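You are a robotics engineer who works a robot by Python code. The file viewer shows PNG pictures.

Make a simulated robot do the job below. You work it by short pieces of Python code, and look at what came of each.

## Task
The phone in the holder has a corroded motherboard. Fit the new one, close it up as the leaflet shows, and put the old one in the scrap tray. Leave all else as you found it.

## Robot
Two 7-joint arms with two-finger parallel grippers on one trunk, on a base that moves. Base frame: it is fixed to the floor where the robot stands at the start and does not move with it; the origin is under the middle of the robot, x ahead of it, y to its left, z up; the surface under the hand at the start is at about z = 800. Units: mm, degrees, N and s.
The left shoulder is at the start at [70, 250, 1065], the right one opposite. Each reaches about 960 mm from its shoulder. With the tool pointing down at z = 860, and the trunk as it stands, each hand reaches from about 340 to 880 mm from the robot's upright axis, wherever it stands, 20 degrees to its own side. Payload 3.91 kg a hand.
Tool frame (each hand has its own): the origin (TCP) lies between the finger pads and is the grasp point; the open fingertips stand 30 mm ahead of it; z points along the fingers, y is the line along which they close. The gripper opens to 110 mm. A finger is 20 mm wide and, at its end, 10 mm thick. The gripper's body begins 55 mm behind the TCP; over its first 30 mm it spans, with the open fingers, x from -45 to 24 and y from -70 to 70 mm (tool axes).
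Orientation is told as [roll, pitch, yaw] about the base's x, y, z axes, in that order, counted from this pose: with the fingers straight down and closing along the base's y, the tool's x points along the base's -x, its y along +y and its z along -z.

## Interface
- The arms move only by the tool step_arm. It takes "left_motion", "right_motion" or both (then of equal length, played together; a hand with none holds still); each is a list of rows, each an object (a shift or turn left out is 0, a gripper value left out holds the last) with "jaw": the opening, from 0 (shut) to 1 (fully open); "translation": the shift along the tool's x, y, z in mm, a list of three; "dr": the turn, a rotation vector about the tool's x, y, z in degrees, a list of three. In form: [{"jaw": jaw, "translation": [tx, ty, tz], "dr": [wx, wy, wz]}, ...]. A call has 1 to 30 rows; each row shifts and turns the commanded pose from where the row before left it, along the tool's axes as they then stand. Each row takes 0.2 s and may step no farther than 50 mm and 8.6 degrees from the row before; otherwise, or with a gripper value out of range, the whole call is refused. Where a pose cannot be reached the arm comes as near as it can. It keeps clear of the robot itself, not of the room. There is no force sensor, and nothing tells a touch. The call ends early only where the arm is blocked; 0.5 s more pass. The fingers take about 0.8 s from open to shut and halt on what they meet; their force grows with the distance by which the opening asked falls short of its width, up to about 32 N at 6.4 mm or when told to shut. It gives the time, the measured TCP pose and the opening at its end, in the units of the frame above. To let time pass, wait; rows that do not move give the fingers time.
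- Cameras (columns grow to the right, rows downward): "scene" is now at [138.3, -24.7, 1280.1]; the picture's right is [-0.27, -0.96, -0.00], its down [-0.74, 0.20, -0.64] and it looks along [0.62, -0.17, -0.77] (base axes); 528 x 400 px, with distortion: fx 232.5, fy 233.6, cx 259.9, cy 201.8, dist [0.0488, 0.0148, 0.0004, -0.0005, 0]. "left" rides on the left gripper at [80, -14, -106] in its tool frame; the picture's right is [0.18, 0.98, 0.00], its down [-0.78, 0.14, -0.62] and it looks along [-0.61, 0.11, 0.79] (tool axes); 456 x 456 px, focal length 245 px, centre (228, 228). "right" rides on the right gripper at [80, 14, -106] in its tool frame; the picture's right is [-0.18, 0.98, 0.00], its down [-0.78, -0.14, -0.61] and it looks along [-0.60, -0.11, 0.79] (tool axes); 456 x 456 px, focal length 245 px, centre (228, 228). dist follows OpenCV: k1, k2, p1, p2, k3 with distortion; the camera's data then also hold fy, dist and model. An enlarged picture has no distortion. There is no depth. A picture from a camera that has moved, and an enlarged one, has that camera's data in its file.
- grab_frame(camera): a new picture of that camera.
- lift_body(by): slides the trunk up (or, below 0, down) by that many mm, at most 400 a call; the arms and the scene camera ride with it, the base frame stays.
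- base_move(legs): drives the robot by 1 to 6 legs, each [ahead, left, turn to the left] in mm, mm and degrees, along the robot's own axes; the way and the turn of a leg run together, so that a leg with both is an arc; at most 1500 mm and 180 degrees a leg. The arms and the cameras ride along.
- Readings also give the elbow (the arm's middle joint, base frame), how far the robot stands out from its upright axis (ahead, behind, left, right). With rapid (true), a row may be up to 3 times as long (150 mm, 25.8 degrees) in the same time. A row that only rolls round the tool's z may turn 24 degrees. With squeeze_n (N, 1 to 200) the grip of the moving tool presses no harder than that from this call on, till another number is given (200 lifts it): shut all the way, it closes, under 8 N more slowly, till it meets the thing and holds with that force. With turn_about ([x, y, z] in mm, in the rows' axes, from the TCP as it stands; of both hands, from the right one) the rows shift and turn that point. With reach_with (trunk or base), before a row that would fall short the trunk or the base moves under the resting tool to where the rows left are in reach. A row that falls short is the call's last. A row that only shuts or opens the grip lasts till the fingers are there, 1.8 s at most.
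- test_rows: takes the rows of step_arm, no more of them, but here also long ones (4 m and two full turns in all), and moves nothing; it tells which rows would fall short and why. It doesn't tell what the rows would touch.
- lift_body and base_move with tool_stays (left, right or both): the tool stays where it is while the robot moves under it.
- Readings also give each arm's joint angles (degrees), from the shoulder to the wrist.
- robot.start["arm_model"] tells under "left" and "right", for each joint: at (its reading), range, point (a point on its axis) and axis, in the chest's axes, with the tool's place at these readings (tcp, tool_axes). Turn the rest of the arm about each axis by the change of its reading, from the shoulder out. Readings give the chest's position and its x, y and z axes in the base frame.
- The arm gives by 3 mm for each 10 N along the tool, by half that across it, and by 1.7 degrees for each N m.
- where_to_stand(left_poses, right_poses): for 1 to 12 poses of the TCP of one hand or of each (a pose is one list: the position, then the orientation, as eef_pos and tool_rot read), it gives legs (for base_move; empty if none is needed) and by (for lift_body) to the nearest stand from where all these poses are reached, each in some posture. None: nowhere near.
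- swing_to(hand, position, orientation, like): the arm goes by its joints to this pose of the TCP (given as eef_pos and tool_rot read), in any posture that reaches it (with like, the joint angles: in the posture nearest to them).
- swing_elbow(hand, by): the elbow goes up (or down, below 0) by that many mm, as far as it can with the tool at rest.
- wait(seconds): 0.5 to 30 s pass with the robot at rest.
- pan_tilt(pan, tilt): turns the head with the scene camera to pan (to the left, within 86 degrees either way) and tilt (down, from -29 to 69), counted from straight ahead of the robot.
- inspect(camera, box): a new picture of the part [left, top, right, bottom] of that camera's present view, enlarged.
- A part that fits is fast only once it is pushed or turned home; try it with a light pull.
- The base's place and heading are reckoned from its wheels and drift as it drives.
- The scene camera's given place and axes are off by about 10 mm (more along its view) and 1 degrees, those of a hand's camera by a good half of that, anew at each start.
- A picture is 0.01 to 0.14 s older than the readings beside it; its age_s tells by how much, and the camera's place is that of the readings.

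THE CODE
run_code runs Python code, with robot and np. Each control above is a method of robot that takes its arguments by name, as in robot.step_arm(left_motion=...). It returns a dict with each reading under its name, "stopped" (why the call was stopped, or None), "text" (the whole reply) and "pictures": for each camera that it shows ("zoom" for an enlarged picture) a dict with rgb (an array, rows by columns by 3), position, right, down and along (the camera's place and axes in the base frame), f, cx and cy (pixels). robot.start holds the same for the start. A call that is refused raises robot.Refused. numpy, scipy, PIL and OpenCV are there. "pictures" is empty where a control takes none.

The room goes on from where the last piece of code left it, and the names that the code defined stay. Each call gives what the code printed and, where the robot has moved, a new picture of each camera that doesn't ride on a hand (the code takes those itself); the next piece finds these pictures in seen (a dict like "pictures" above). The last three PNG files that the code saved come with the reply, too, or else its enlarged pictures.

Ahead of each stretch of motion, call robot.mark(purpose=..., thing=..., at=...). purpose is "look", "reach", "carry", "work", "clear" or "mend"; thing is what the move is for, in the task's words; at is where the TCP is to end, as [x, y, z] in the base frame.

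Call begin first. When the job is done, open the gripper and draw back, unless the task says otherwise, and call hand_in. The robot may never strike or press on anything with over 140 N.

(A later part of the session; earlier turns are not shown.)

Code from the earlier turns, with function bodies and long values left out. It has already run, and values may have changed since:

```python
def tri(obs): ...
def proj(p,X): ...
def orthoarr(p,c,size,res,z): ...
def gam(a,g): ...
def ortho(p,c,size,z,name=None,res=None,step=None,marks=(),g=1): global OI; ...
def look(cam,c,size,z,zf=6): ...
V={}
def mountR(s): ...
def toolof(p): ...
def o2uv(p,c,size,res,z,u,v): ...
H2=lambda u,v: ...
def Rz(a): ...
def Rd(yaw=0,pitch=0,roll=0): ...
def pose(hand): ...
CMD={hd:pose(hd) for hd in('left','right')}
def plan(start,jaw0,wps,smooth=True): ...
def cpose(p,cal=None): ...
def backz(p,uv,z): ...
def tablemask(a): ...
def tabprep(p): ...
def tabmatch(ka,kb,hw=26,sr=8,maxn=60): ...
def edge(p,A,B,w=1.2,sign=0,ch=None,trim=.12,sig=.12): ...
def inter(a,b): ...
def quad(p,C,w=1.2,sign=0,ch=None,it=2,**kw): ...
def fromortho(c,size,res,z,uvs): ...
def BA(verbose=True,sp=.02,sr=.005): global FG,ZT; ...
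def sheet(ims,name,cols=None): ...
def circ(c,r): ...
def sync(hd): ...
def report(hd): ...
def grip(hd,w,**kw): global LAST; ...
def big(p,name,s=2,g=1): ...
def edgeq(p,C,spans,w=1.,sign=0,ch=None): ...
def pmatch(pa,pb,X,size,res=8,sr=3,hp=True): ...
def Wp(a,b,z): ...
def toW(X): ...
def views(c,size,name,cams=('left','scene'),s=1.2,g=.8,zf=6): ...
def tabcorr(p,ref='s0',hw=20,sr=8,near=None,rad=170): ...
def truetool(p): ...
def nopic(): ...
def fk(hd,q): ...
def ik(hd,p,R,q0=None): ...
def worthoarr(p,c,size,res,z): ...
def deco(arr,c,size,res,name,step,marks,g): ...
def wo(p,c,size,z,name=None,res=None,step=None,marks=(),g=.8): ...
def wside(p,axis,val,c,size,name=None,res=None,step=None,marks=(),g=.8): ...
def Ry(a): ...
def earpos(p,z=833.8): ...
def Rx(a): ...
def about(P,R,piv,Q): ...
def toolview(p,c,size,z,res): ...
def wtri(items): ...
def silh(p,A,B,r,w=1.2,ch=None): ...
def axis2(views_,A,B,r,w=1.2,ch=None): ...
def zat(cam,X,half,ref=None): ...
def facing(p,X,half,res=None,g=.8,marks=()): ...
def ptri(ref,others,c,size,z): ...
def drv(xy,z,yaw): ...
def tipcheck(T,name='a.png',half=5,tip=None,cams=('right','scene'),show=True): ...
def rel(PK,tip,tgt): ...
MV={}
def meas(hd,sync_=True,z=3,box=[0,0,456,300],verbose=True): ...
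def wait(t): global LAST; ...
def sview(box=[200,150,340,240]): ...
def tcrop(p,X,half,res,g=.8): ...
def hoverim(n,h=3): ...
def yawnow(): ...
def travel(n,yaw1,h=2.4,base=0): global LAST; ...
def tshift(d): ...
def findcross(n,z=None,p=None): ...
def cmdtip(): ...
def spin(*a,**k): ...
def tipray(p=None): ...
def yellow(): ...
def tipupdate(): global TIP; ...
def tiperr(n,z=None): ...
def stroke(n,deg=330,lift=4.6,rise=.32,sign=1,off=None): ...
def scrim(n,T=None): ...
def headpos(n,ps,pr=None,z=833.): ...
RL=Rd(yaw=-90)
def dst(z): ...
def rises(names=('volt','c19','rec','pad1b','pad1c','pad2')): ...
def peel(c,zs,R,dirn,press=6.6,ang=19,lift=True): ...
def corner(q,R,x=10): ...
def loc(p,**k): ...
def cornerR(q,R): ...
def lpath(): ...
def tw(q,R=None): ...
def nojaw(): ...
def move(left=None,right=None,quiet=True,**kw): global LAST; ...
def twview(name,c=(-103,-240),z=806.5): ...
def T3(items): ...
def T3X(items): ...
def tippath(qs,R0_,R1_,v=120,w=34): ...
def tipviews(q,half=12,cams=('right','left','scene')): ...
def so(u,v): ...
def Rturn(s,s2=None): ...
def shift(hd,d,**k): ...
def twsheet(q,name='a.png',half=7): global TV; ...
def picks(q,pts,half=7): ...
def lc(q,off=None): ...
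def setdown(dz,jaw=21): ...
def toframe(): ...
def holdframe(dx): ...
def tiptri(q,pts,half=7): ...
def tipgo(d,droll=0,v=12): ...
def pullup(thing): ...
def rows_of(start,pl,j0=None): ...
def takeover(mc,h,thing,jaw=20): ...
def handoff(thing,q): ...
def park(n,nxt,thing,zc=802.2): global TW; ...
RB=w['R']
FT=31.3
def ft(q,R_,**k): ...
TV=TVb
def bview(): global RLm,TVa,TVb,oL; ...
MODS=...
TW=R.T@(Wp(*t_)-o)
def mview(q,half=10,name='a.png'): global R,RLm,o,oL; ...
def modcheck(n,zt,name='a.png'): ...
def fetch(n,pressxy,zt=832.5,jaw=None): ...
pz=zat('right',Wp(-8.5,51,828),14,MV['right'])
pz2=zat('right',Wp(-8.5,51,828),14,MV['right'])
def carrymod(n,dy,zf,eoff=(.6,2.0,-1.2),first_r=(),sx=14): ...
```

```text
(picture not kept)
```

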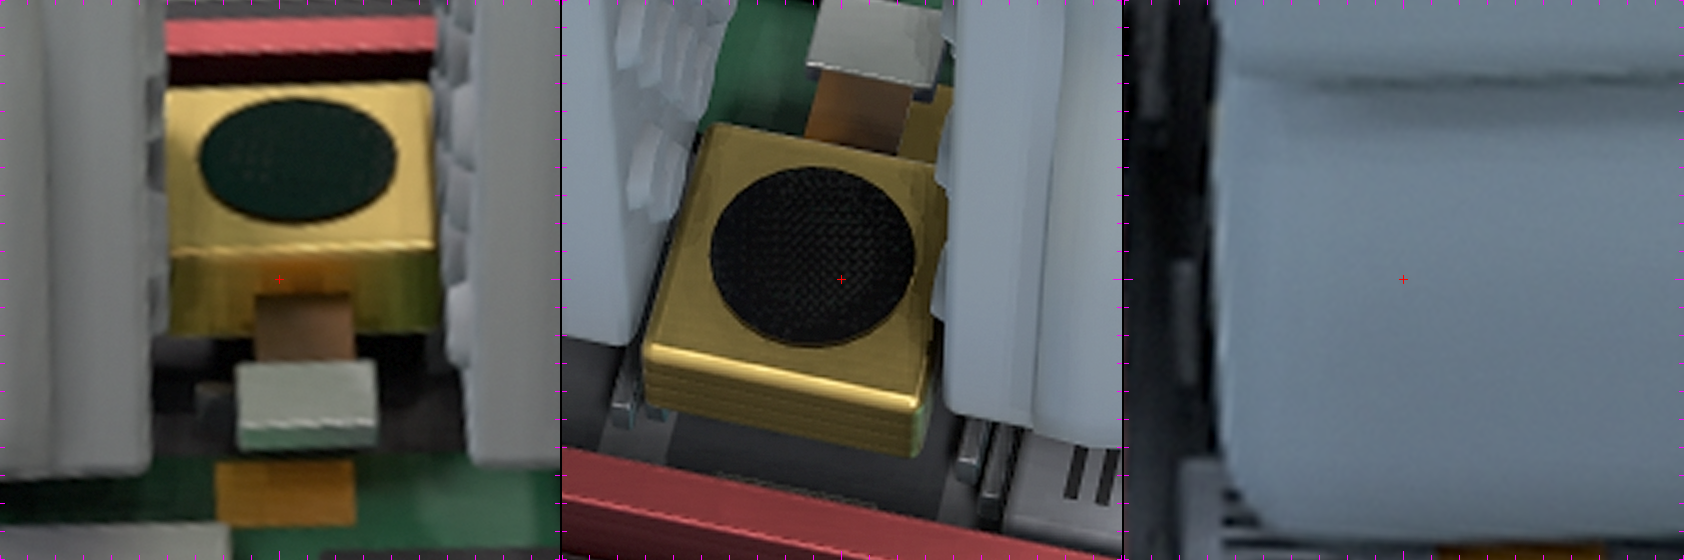

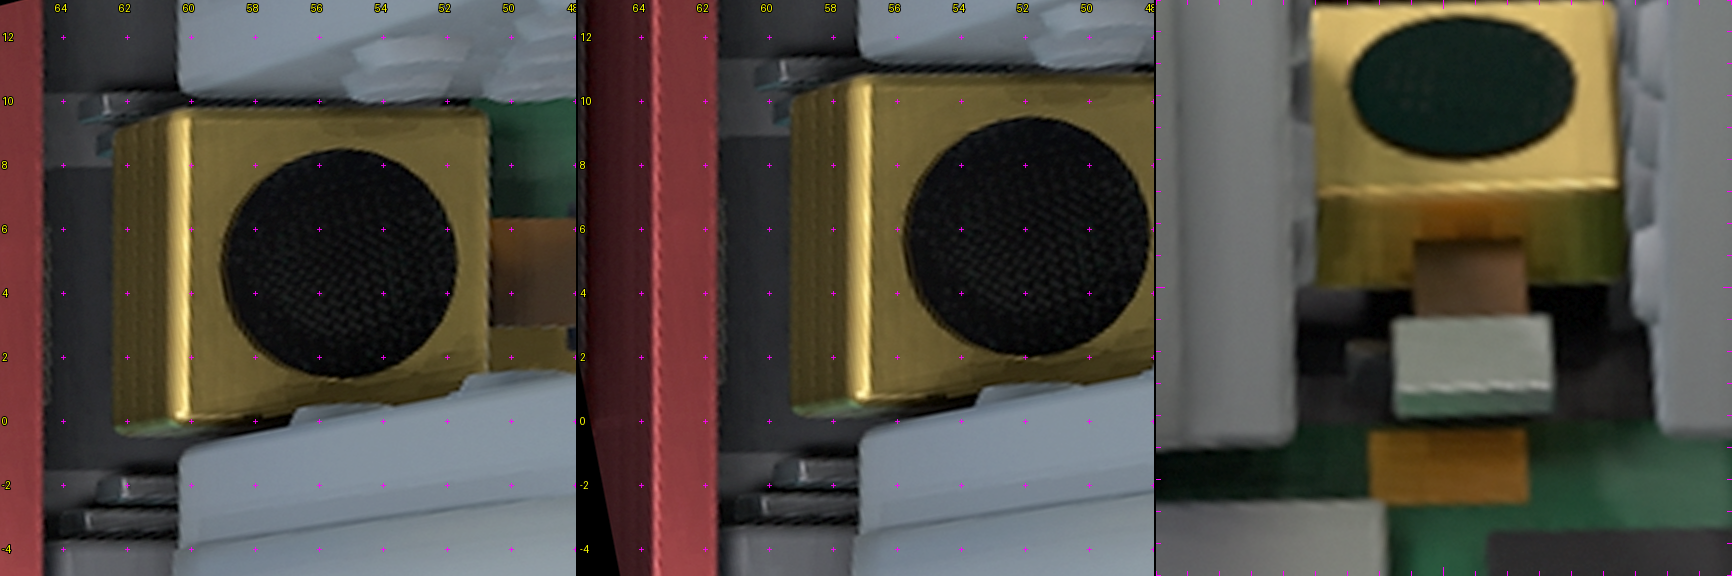

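```python
q=(4.2,54,829)
print(picks(q,{'right':(298,160),'left':(250,257)},half=10))
print('conn corner +x,+y',picks(q,{'right':(376,361),'left':(808-562,64)},half=10))
print('top corner +x,-y',picks(q,{'right':(434,243),'left':(712-562,124)},half=10))
print('top corner +x,+y',picks(q,{'right':(430,83),'left':(648-562,348)},half=10))
sheet([wo(V['l_pockets'],(4,55),(22,22),826.8,res=36),wo(TV['left'],(4,55),(22,22),826.8,res=36)],'a.png')
sheet([wo(TV['right'],(4,46),(16,16),826.35,res=36)],'b.png')
```

```text
(array([  4.88,  55.71, 833.04]), array([0.02, 0.02]))
conn corner +x,+y (array([  7.27,  46.61, 831.07]), array([0.11, 0.11]))
top corner +x,-y (array([  9.58,  51.02, 832.84]), array([0.02, 0.02]))
top corner +x,+y (array([  9.67,  60.43, 832.86]), array([0.12, 0.12]))
at 592 s; pictures: a.png, b.png
```

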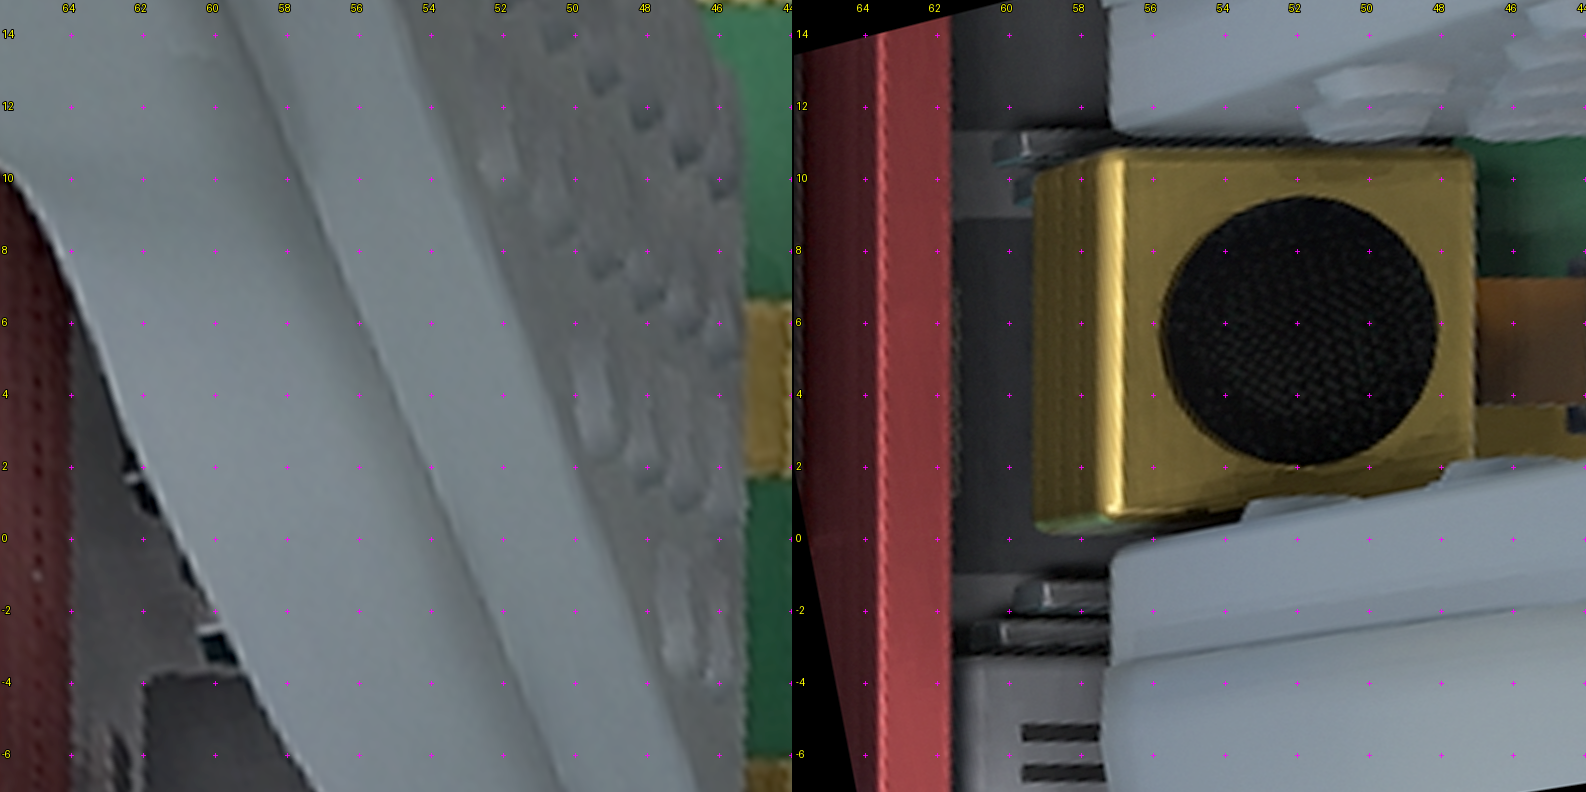

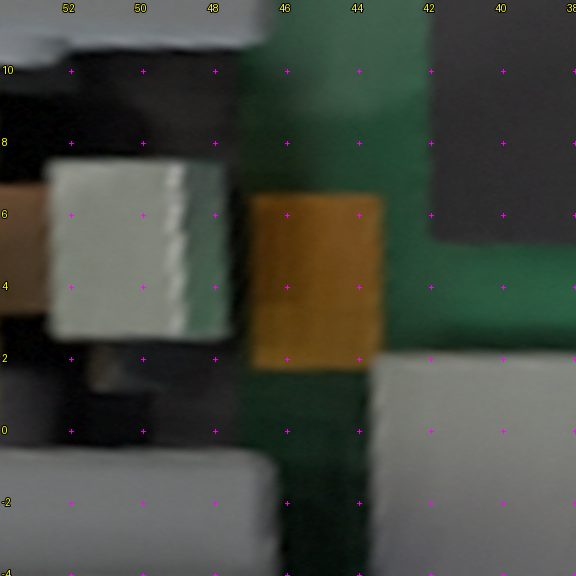

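```python
robot.mark(purpose='carry',thing='second camera module',at=shift('left',(-.6,0,-2.2))['p'].tolist())
move(left=[shift('left',(-.6,0.05,-2.2),v=8)])
mview((4.2,54,829),half=10,name='a.png')
```

```text
L tips [  3.94  50.4  828.39] 9.5 err [-0.25 -2.65  0.79] R tip [ 18.24 -36.53 851.45]
at 593 s; pictures: scene, z.png, a.png
```

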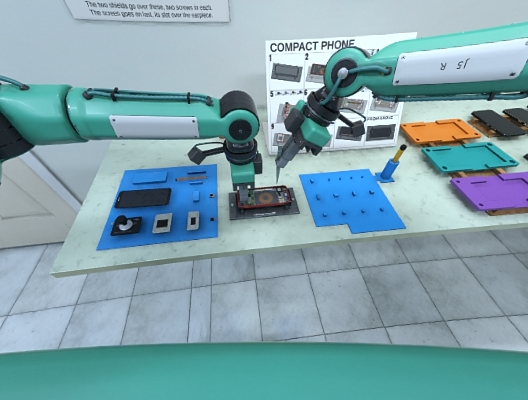

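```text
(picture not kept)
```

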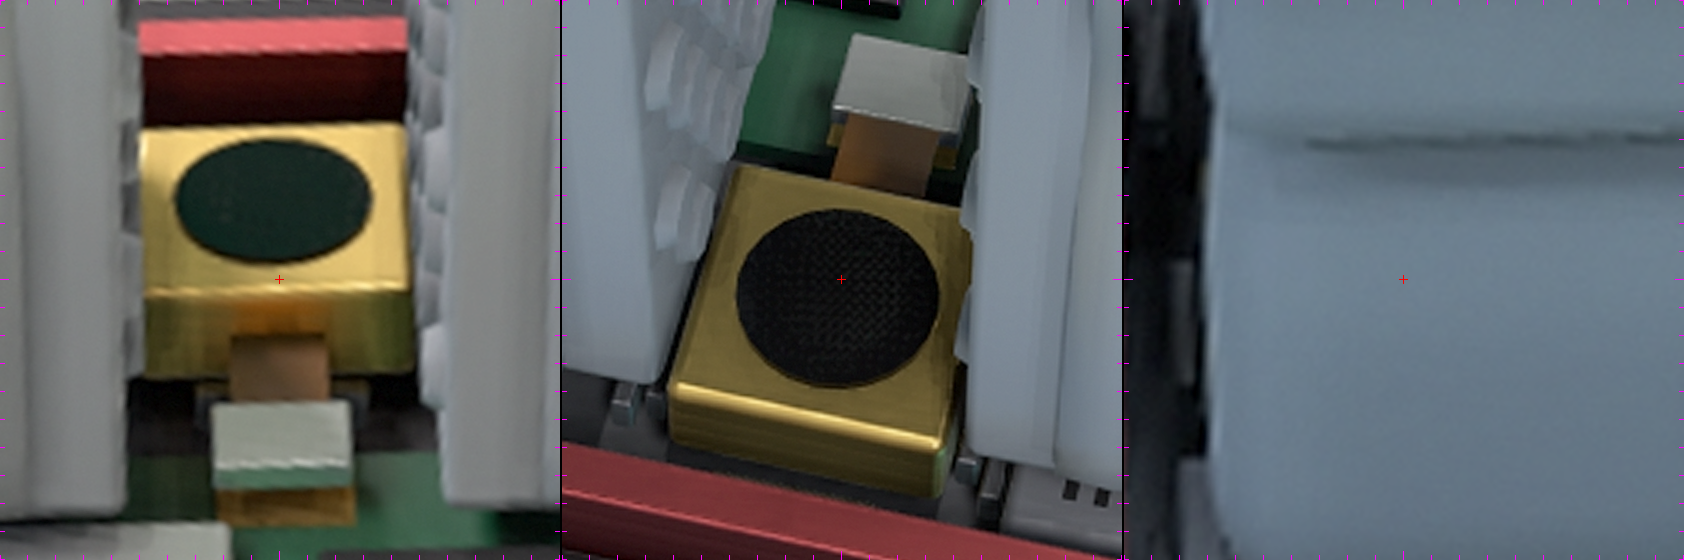

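```python
q=(4.2,54,829)
print(picks(q,{'right':(273,200),'left':(838-562,297)},half=10))
print('conn corner +x,+y',picks(q,{'right':(350,400),'left':(833-562,104)},half=10))
print('top corner +x,-y',picks(q,{'right':(409,285),'left':(738-562,164)},half=10))
sheet([wo(TV['left'],(4,56),(16,16),826.8,res=44),wo(TV['right'],(4,49),(16,16),826.8,res=44)],'a.png')
sheet([wo(TV['left'],(4,56),(16,16),827.5,res=44),wo(TV['right'],(4,49),(16,16),827.5,res=44)],'b.png')
```

```text
(array([  3.93,  55.96, 831.07]), array([0.08, 0.08]))
conn corner +x,+y (array([  6.38,  46.85, 829.15]), array([0.11, 0.11]))
top corner +x,-y (array([  8.7 ,  51.24, 830.81]), array([0.01, 0.01]))
at 593 s; pictures: a.png, b.png
```

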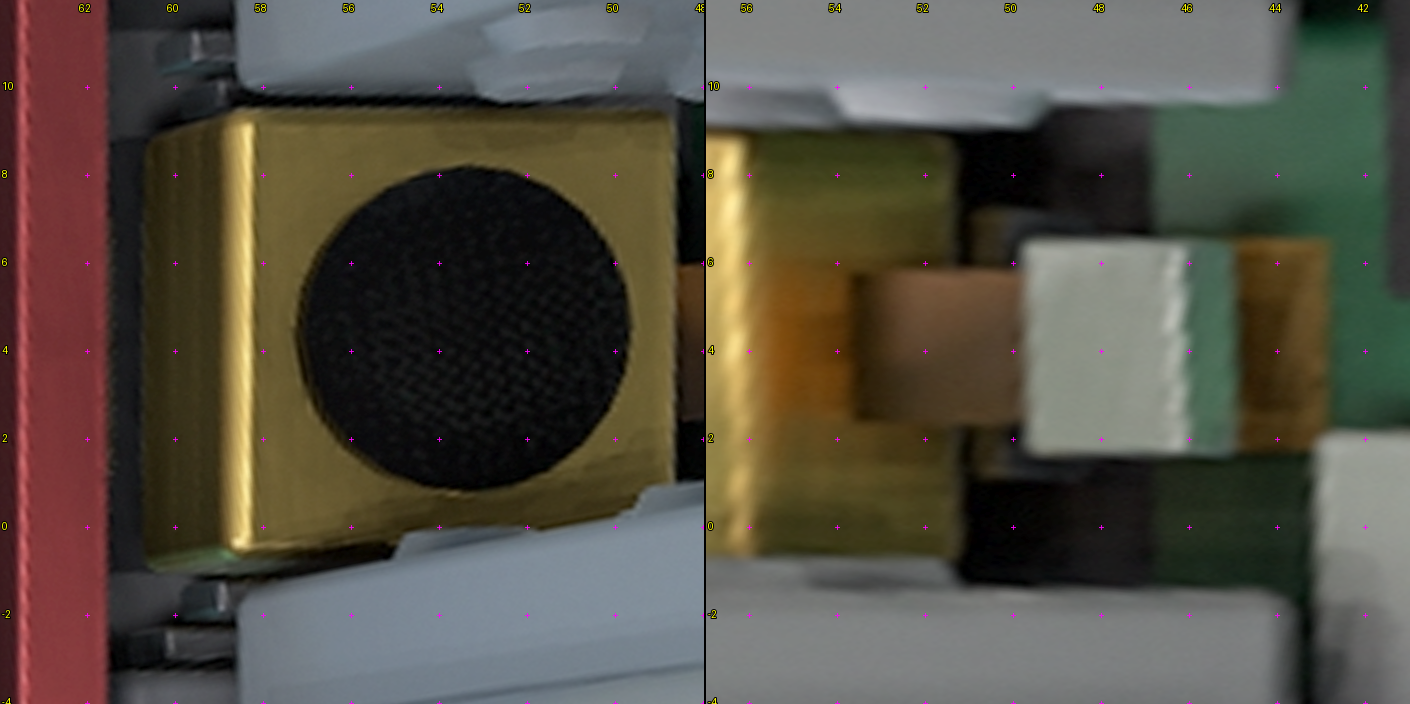

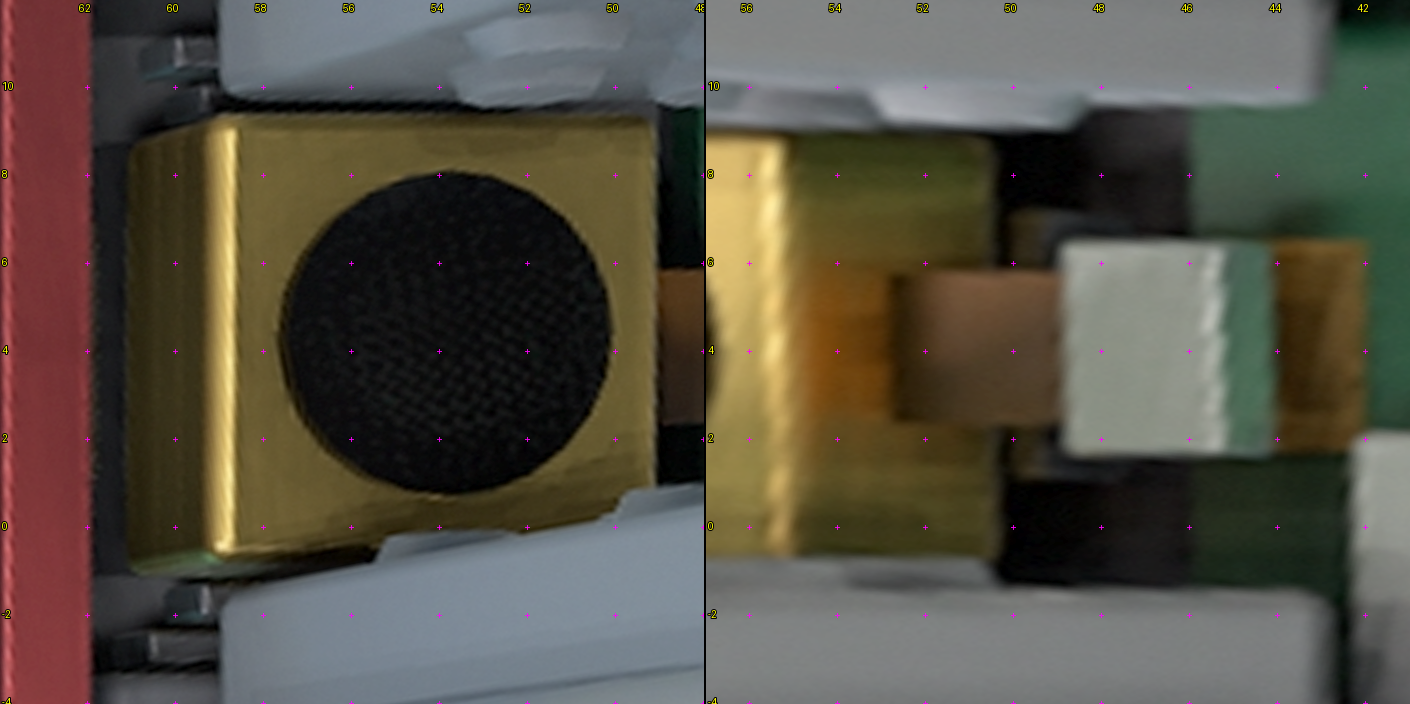

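```python
robot.mark(purpose='clear',thing='second camera module',at=CMD['left'][0].tolist())
grip('left',15.5,squeeze_n=3)
mview((4.2,54,829),half=10,name='a.png')
```

```text
left at [ 521.33 -177.64  857.71] rpy [  0.16  -0.02 -83.15] err [ 0.04 -3.12 -1.19] [ 0.   -0.16  0.15] | read-cam [-0.67  0.01  2.03] w 15.6 q [91, 23, -95, 105, 90, -86, -1]
L tips [  4.21  50.84 828.48] 15.6 err [-0.07 -2.21  0.88] R tip [ 18.22 -36.57 851.47]
at 594 s; pictures: scene, z.png, a.png
```

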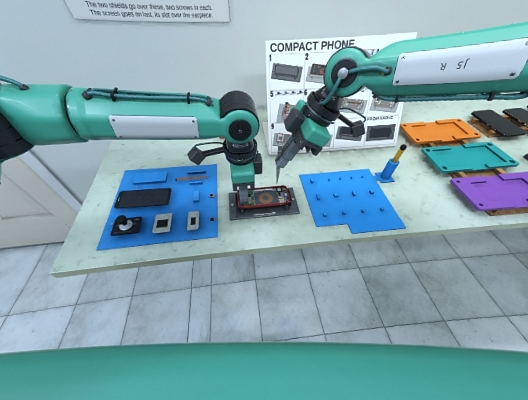

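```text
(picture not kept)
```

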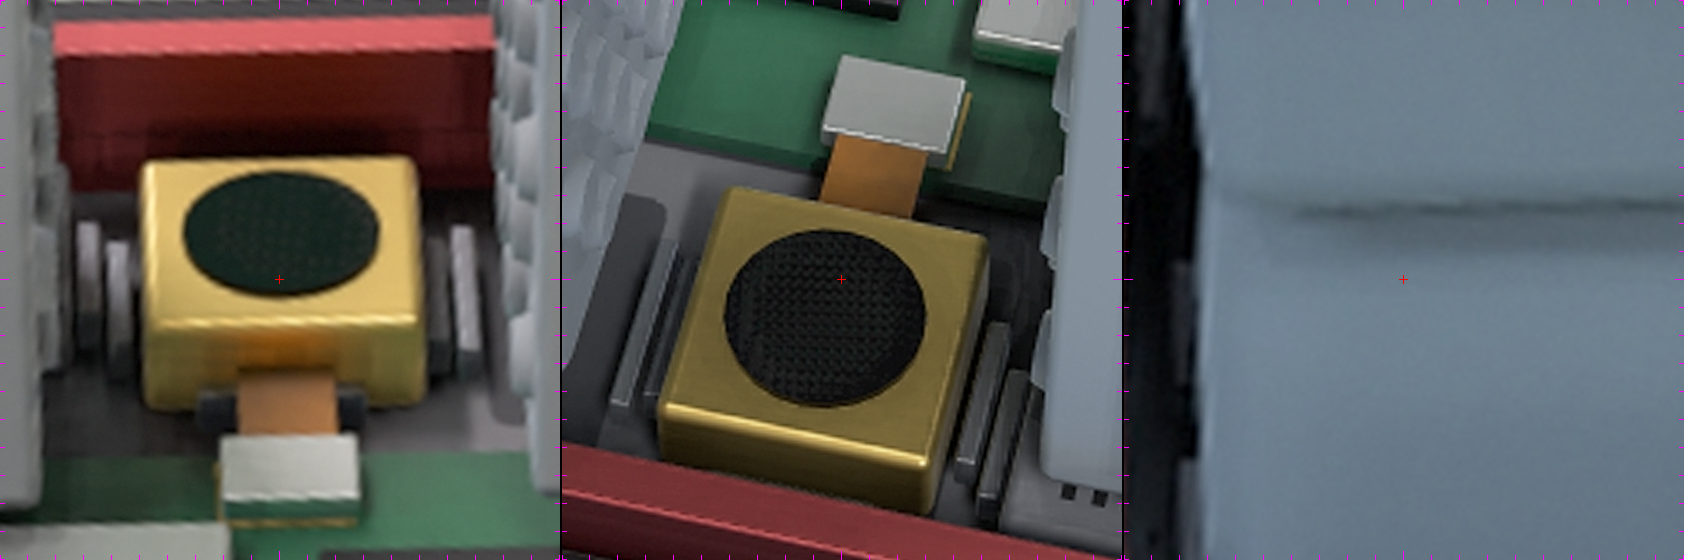

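```python
q=(4.2,54,829)
print(picks(q,{'right':(281,233),'left':(825-562,318)},half=10))
print('conn corner +x,+y',picks(q,{'right':(357,434),'left':(823-562,127)},half=10))
print('top corner +x,-y',picks(q,{'right':(422,317),'left':(730-562,187)},half=10))
TV2=dict(TV)
```

```text
(array([  4.31,  56.02, 829.54]), array([0., 0.]))
conn corner +x,+y (array([  6.69,  46.89, 827.59]), array([0.06, 0.06]))
top corner +x,-y (array([  9.09,  51.31, 829.29]), array([0.09, 0.09]))
at 594 s; pictures: none, as the robot has not moved
```

```python
print(toW(cpose(V['l_mod'])[0]),toW(cpose(V['r_mod'])[0]))
ims=[]
for z in (829.3,):
    ims+=[wo(V['l_mod'],(0,55),(54,18),z,res=26),wo(V['r_mod'],(0,55),(54,18),z,res=26)]
sheet([i.rotate(90,expand=True) for i in ims],'a.png',cols=1)
```

```text
[ 20.23 145.48 990.13] [  38.28   96.82 1021.65]
at 594 s; pictures: a.png
```

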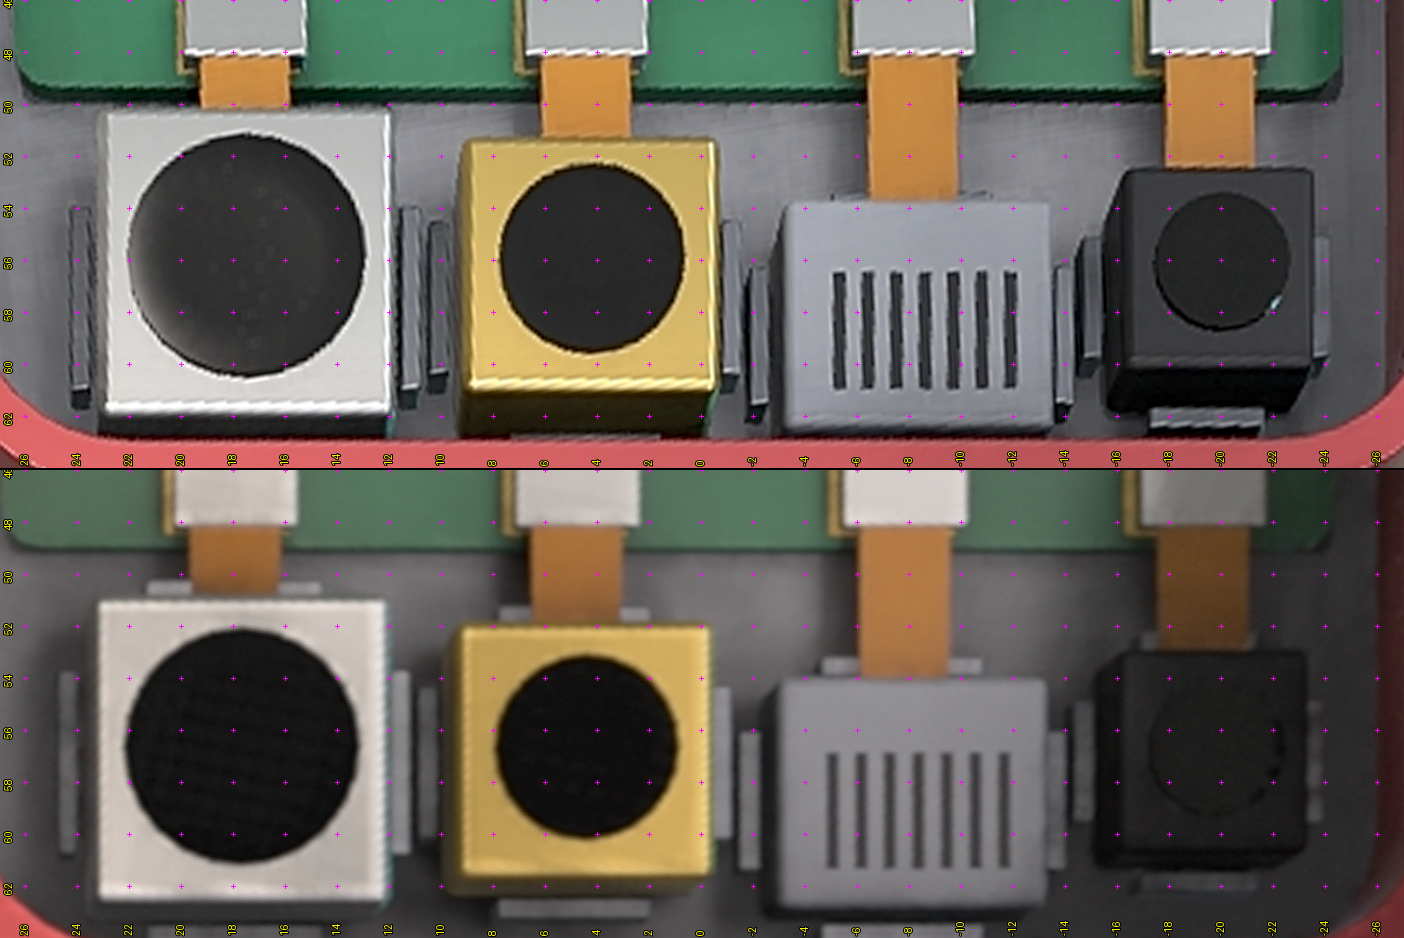

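```python
MODS[1]['p']=(39.8,135.6)
fetch(1,(6.5,53.3),zt=832.6,jaw=15.5)
mview((4.2,52,829.3),half=10,name='a.png')
pr=zat('right',Wp(40,133,806),14,MV['right']);pl=zat('left',Wp(40,133,806),14,MV['left']);nopic()
sheet([wo(pl,(40,134),(24,22),807.4,res=26),facing(pr,Wp(40,133,806),12,res=26)[0]],'b.png')
```

```text
L tips [ 40.05 129.78 809.66] 15.6 err [-0.03 -1.58  0.66] R tip [  6.81  52.98 831.86]
at 597 s; pictures: scene, a.png, z.png, b.png
```

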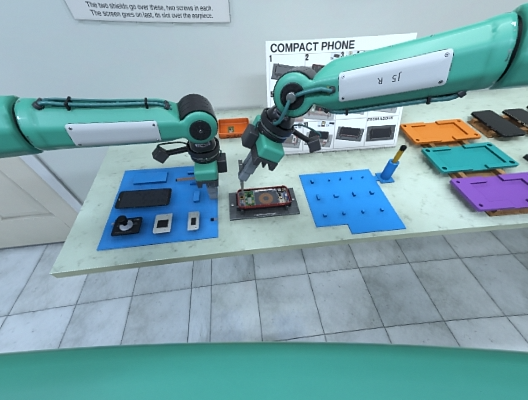

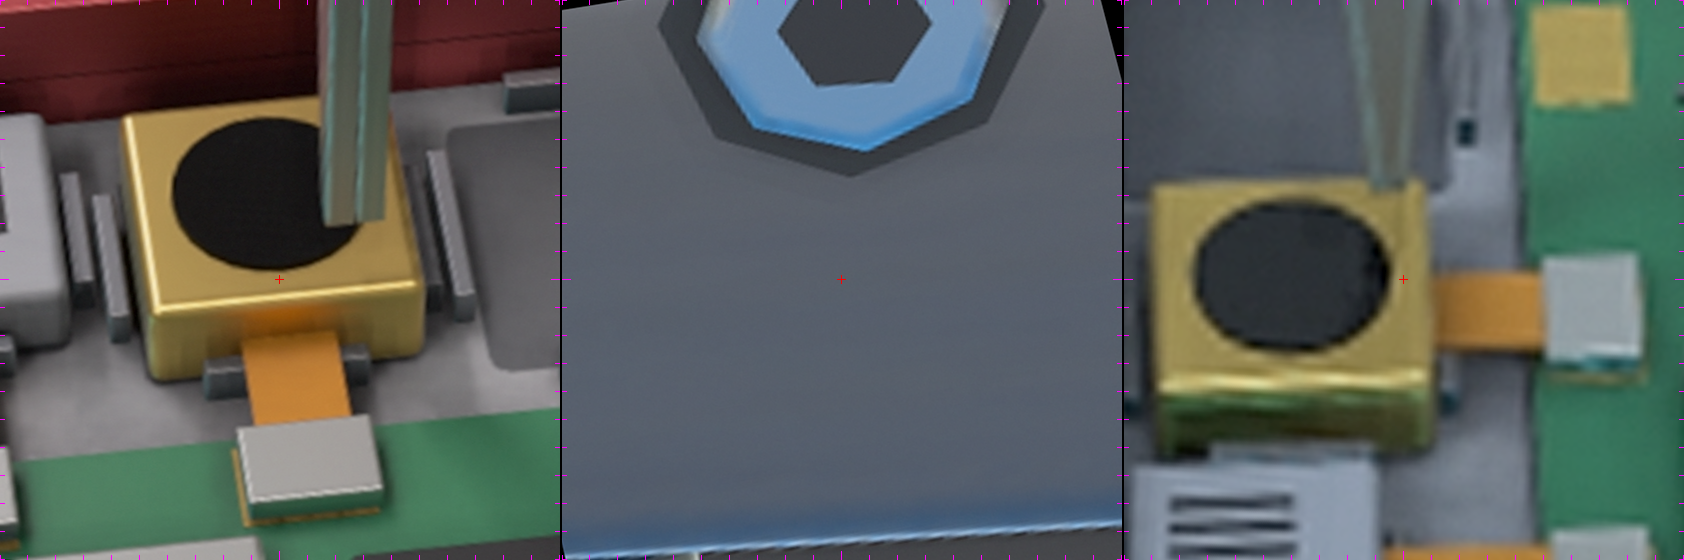

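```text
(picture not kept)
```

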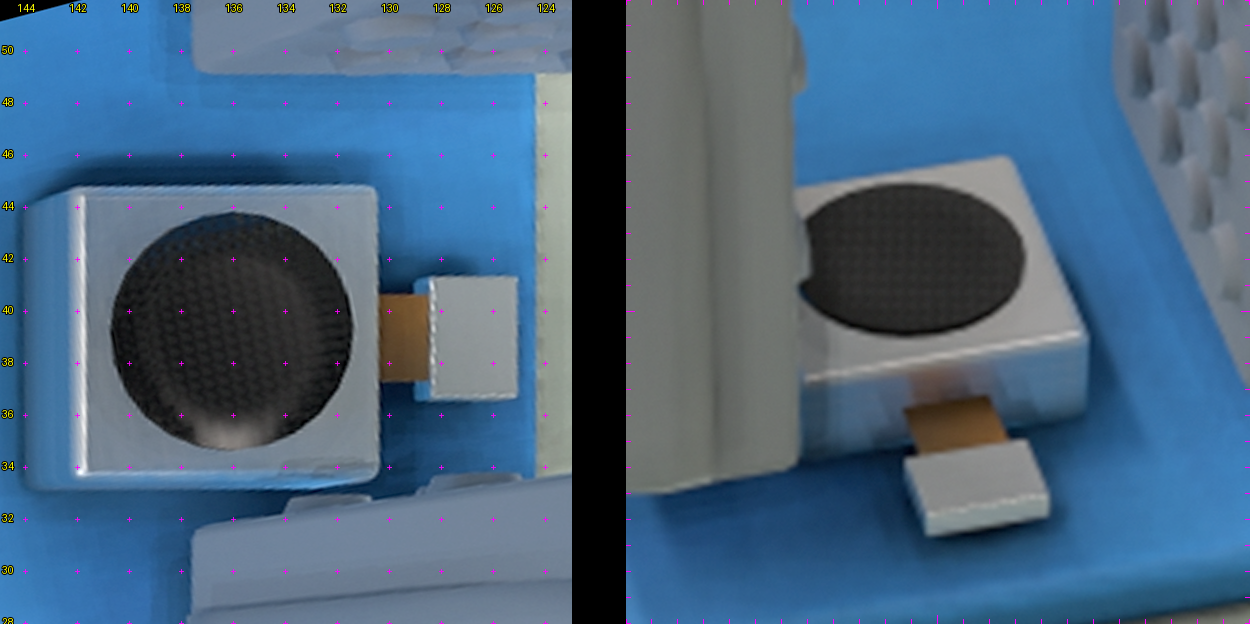

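```python
def wpick(p,c,size,res,z,u,v):
    X=Wp(c[0]+size[0]/2-(v+.5)/res,c[1]+size[1]/2-(u+.5)/res,z);return (p,*proj(p,X))
fr=facing(pr,Wp(40,133,806),12,res=26)[1]
for nm,l,r in [('lens',(232,331),(910-626,260)),('corner +x-y',(376,188),(1086-626,330)),('corner +x+y',(78,188),(1008-626,156)),('conn',(517,276),(1048-626,488))]:
    X,e=tri([wpick(pl,(40,134),(24,22),26,807.4,*l),fr(*r)]);print(nm,toW(X),e)
print(MV['left']['delta'],MV['right']['delta'])
```

```text
lens [ 39.45 135.59 806.61] [0.09 0.09]
corner +x-y [ 45.   129.94 806.48] [0.09 0.09]
corner +x+y [ 44.95 141.42 806.32] [0. 0.]
conn [ 41.83 123.32 804.68] [0.05 0.05]
[-0.12  0.72  0.61  0.01 -0.01 -0.04] [ 1.43 -2.3   0.29 -0.01  0.01  0.05]
at 597 s; pictures: none, as the robot has not moved
```

```python
robot.mark(purpose='work',thing='second camera module',at=shift('right',(0,0,-5.8))['p'].tolist())
move(right=[shift('right',(0,0,-2),v=20),shift('right',(0,0,-5.8),v=9)],left=[shift('left',(-.45,0,-1.5),v=10),shift('left',(-.45,0,-3.9),v=10)])
mview((4.2,52,829.3),half=10,name='a.png')
pl=zat('left',Wp(40,133,806),14,MV['left']);nopic()
sheet([wo(pl,(40,134),(24,22),807.4,res=26)],'b.png')
```

```text
L tips [ 39.44 130.   805.75] 15.6 err [-0.19 -1.39  0.65] R tip [  7.29  53.36 828.86]
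at 598 s; pictures: scene, a.png, z.png, b.png
```

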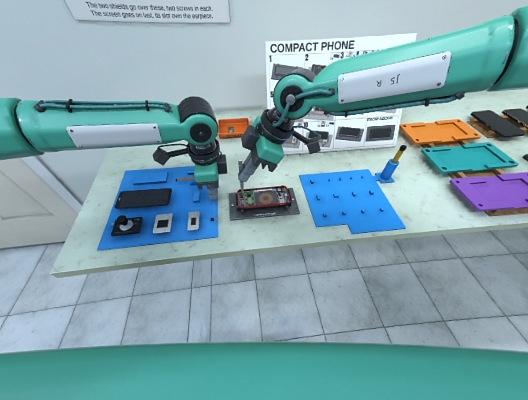

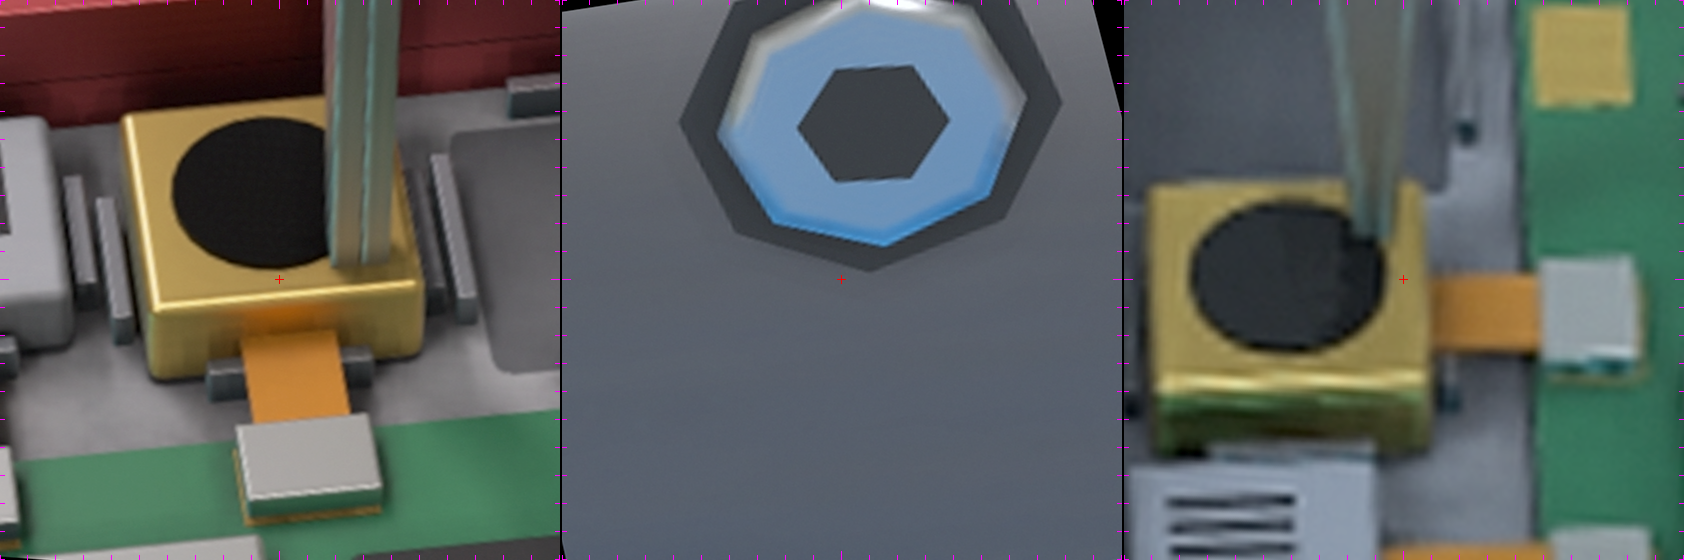

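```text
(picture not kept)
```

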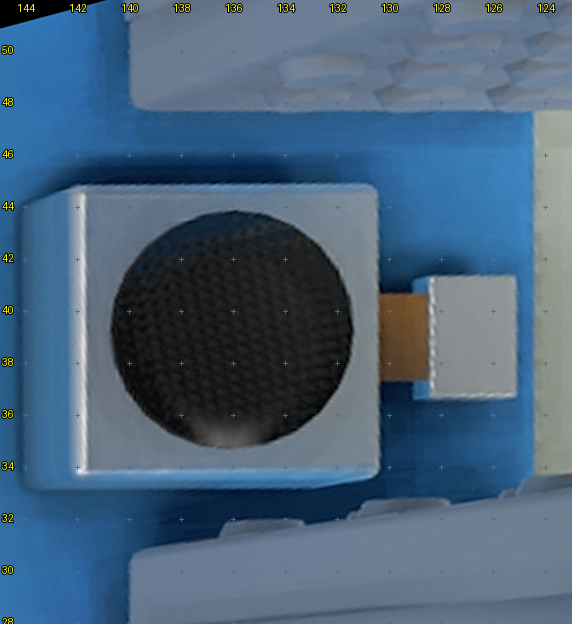

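```python
robot.mark(purpose='work',thing='second camera connector',at=shift('right',(-2.7,-7.4,-1.8))['p'].tolist())
move(right=[shift('right',(0,0,5),v=25),shift('right',(-2.7,-7.4,5),v=35),shift('right',(-2.7,-7.4,1.5),v=18),shift('right',(-2.7,-7.4,-1.8),v=10)])
robot.mark(purpose='reach',thing='big camera module',at=CMD['left'][0].tolist())
grip('left',0,squeeze_n=6)
mview((4.2,50,828.3),half=10,name='a.png')
pl=zat('left',Wp(40,133,806),14,MV['left']);nopic()
sheet([wo(pl,(40,134),(24,22),807.4,res=26)],'b.png')
```

```text
left at [545.9  -96.63 834.9 ] rpy [ -0.01   0.03 -83.  ] err [-1.35 -4.05 -1.5 ] [0.03 0.01 0.3 ] | read-cam [0.65 1.7  1.14] w 10.7 q [89, 34, -96, 106, 88, -84, -10]
L tips [ 39.25 130.09 805.58] 10.7 err [-0.32 -1.32  0.48] R tip [  4.39  45.75 827.  ]
at 600 s; pictures: scene, a.png, z.png, b.png
```

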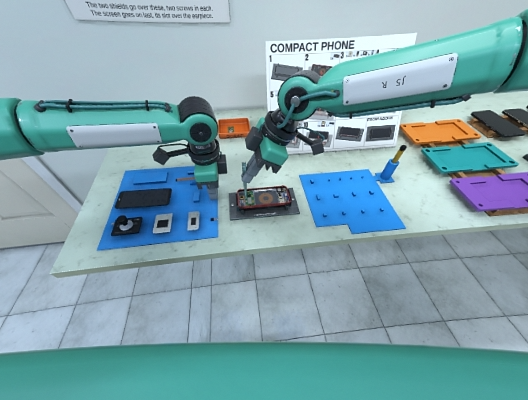

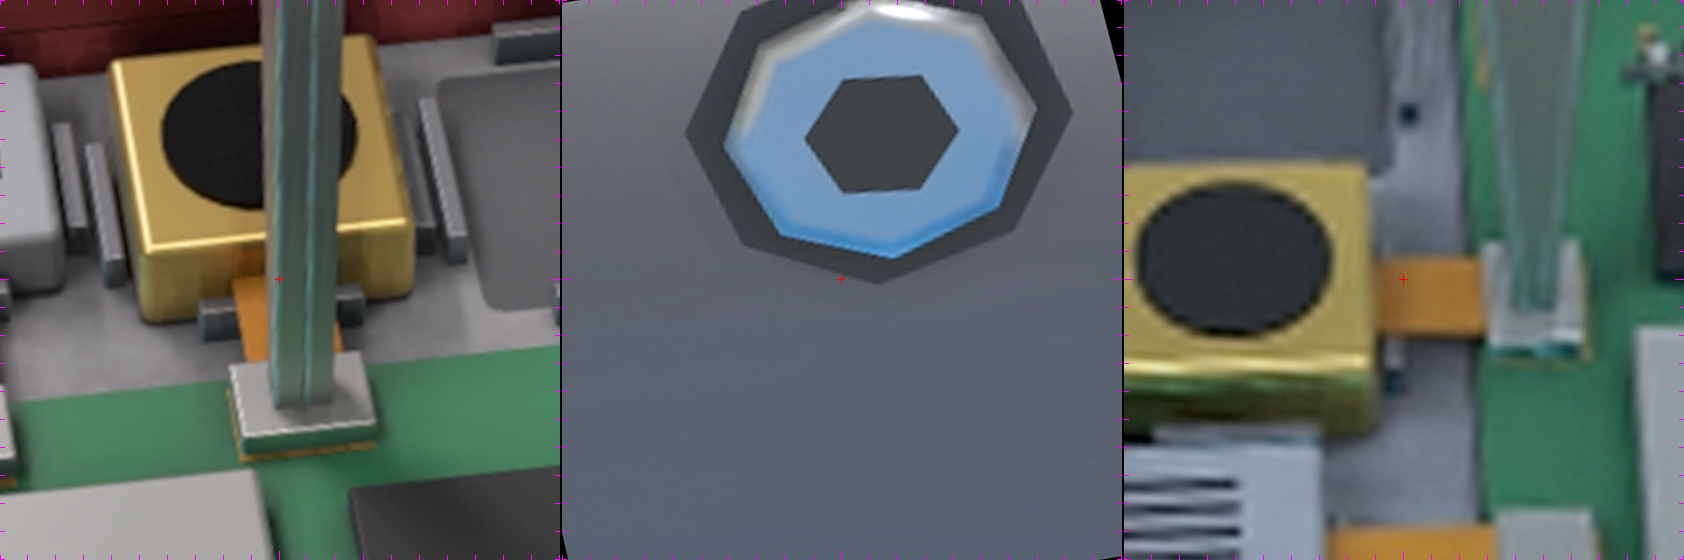

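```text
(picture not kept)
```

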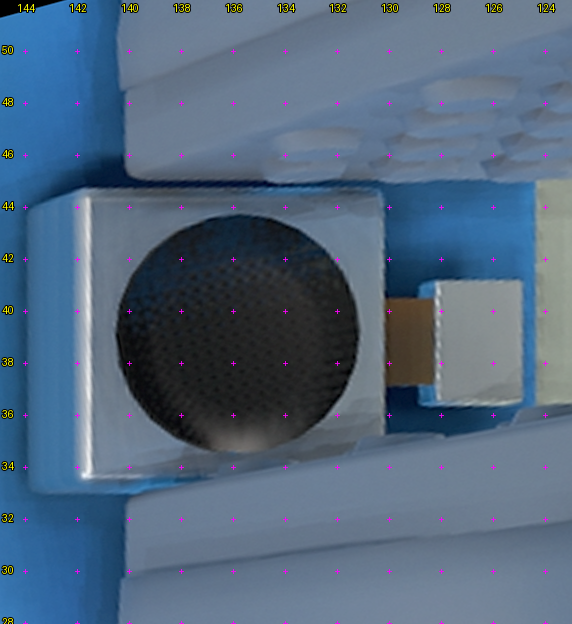

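```python
MODS[1]['s']=(17.5,56.0)
carrymod(1,5.8,835.0,eoff=(-.1,2.85,-.65),first_r=[shift('right',(0,0,12),v=40)])
mview((17.5,54,832),half=11,name='a.png')
```

```text
L tips [ 17.68  50.78 834.25] 10.7 err [ 0.29 -2.27 -0.1 ] R tip [ 31.24 -36.3  850.71]
at 603 s; pictures: scene, z.png, a.png
```

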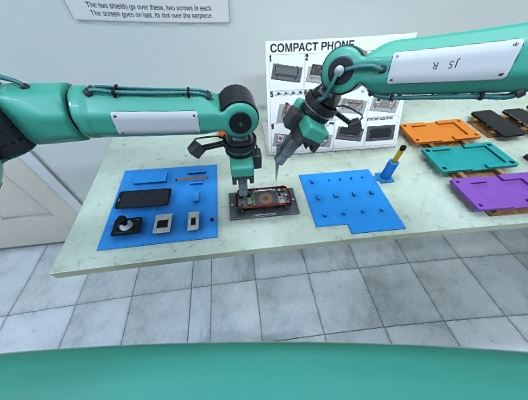

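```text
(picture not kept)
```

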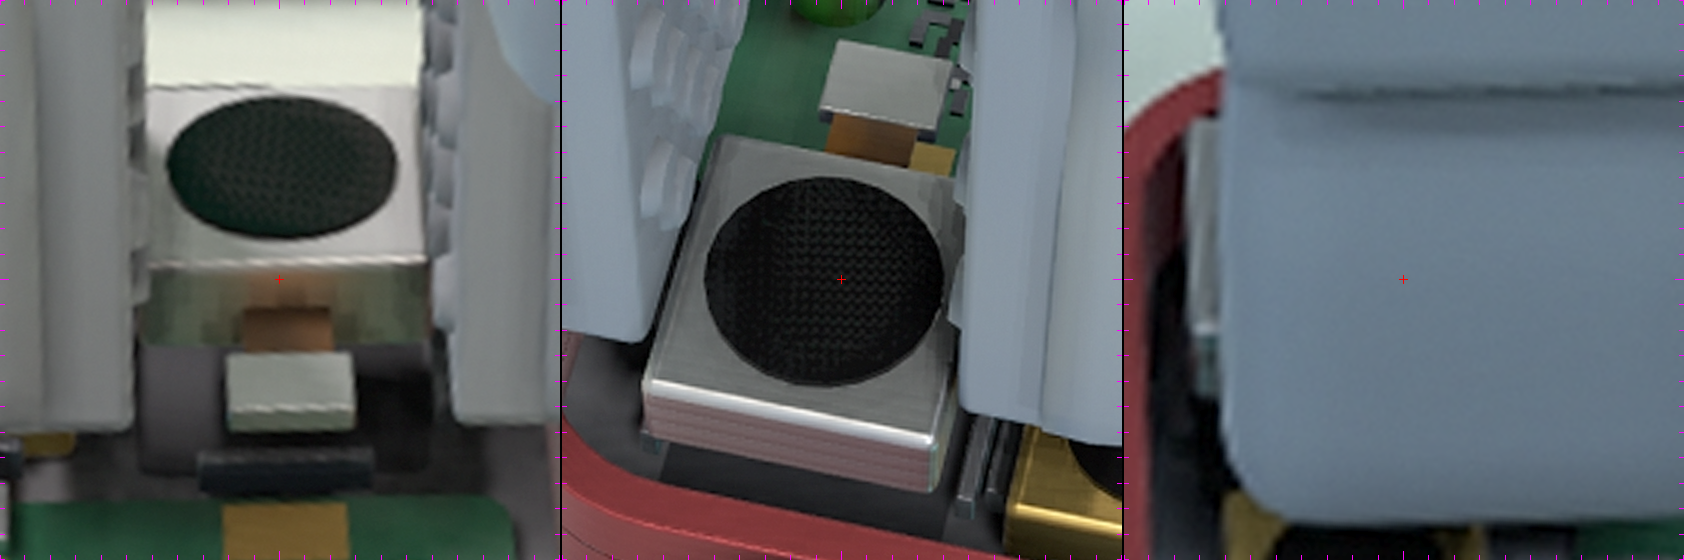

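```python
q=(17.5,54,832)
print(picks(q,{'right':(282,168),'left':(824-562,281)},half=11))
print('conn corner +x,+y',picks(q,{'right':(351,352),'left':(820-562,107)},half=11))
print('top corner +x,-y',picks(q,{'right':(428,260),'left':(720-562,135)},half=11))
sheet([wo(TV['left'],(17.5,56),(20,18),826.8,res=40),wo(TV['right'],(17.5,50),(20,18),826.8,res=40)],'a.png')
```

```text
(array([ 17.64,  56.38, 835.68]), array([0.02, 0.02]))
conn corner +x,+y (array([ 20.02,  47.29, 833.55]), array([0.05, 0.05]))
top corner +x,-y (array([ 23.17,  50.65, 835.38]), array([0.01, 0.01]))
at 603 s; pictures: a.png
```

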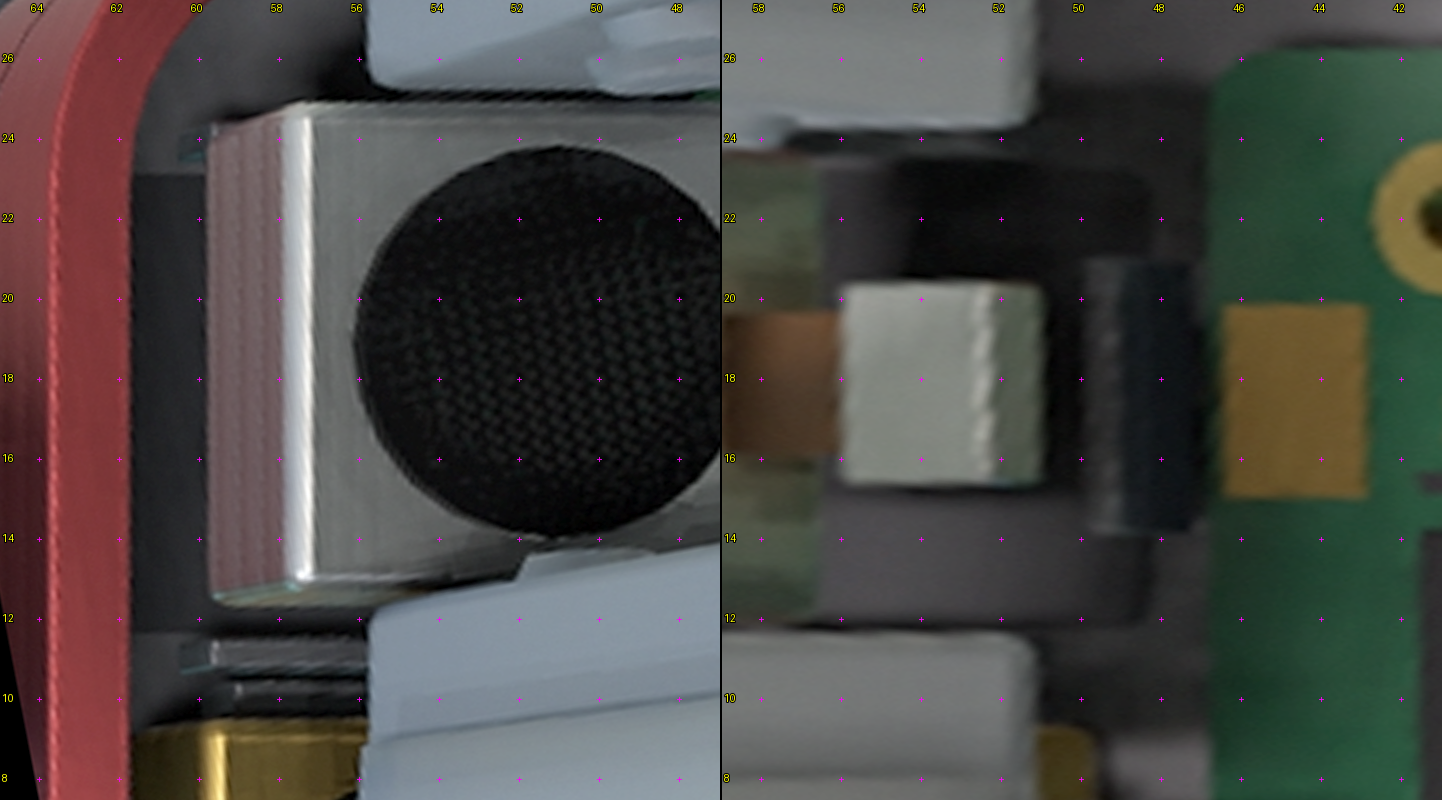

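```python
robot.mark(purpose='carry',thing='big camera module',at=shift('left',(0,-.5,-2.3))['p'].tolist())
move(left=[shift('left',(0,-.5,-2.3),v=8)])
mview((17.5,54,831),half=11,name='a.png')
```

```text
L tips [ 17.59  50.65 832.2 ] 10.7 err [ 0.19 -1.9   0.15] R tip [ 31.26 -36.27 850.71]
at 604 s; pictures: scene, z.png, a.png
```

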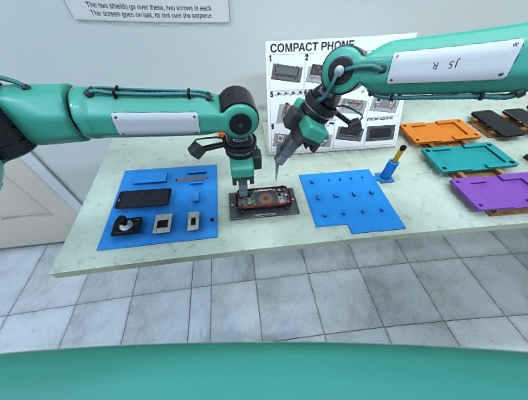

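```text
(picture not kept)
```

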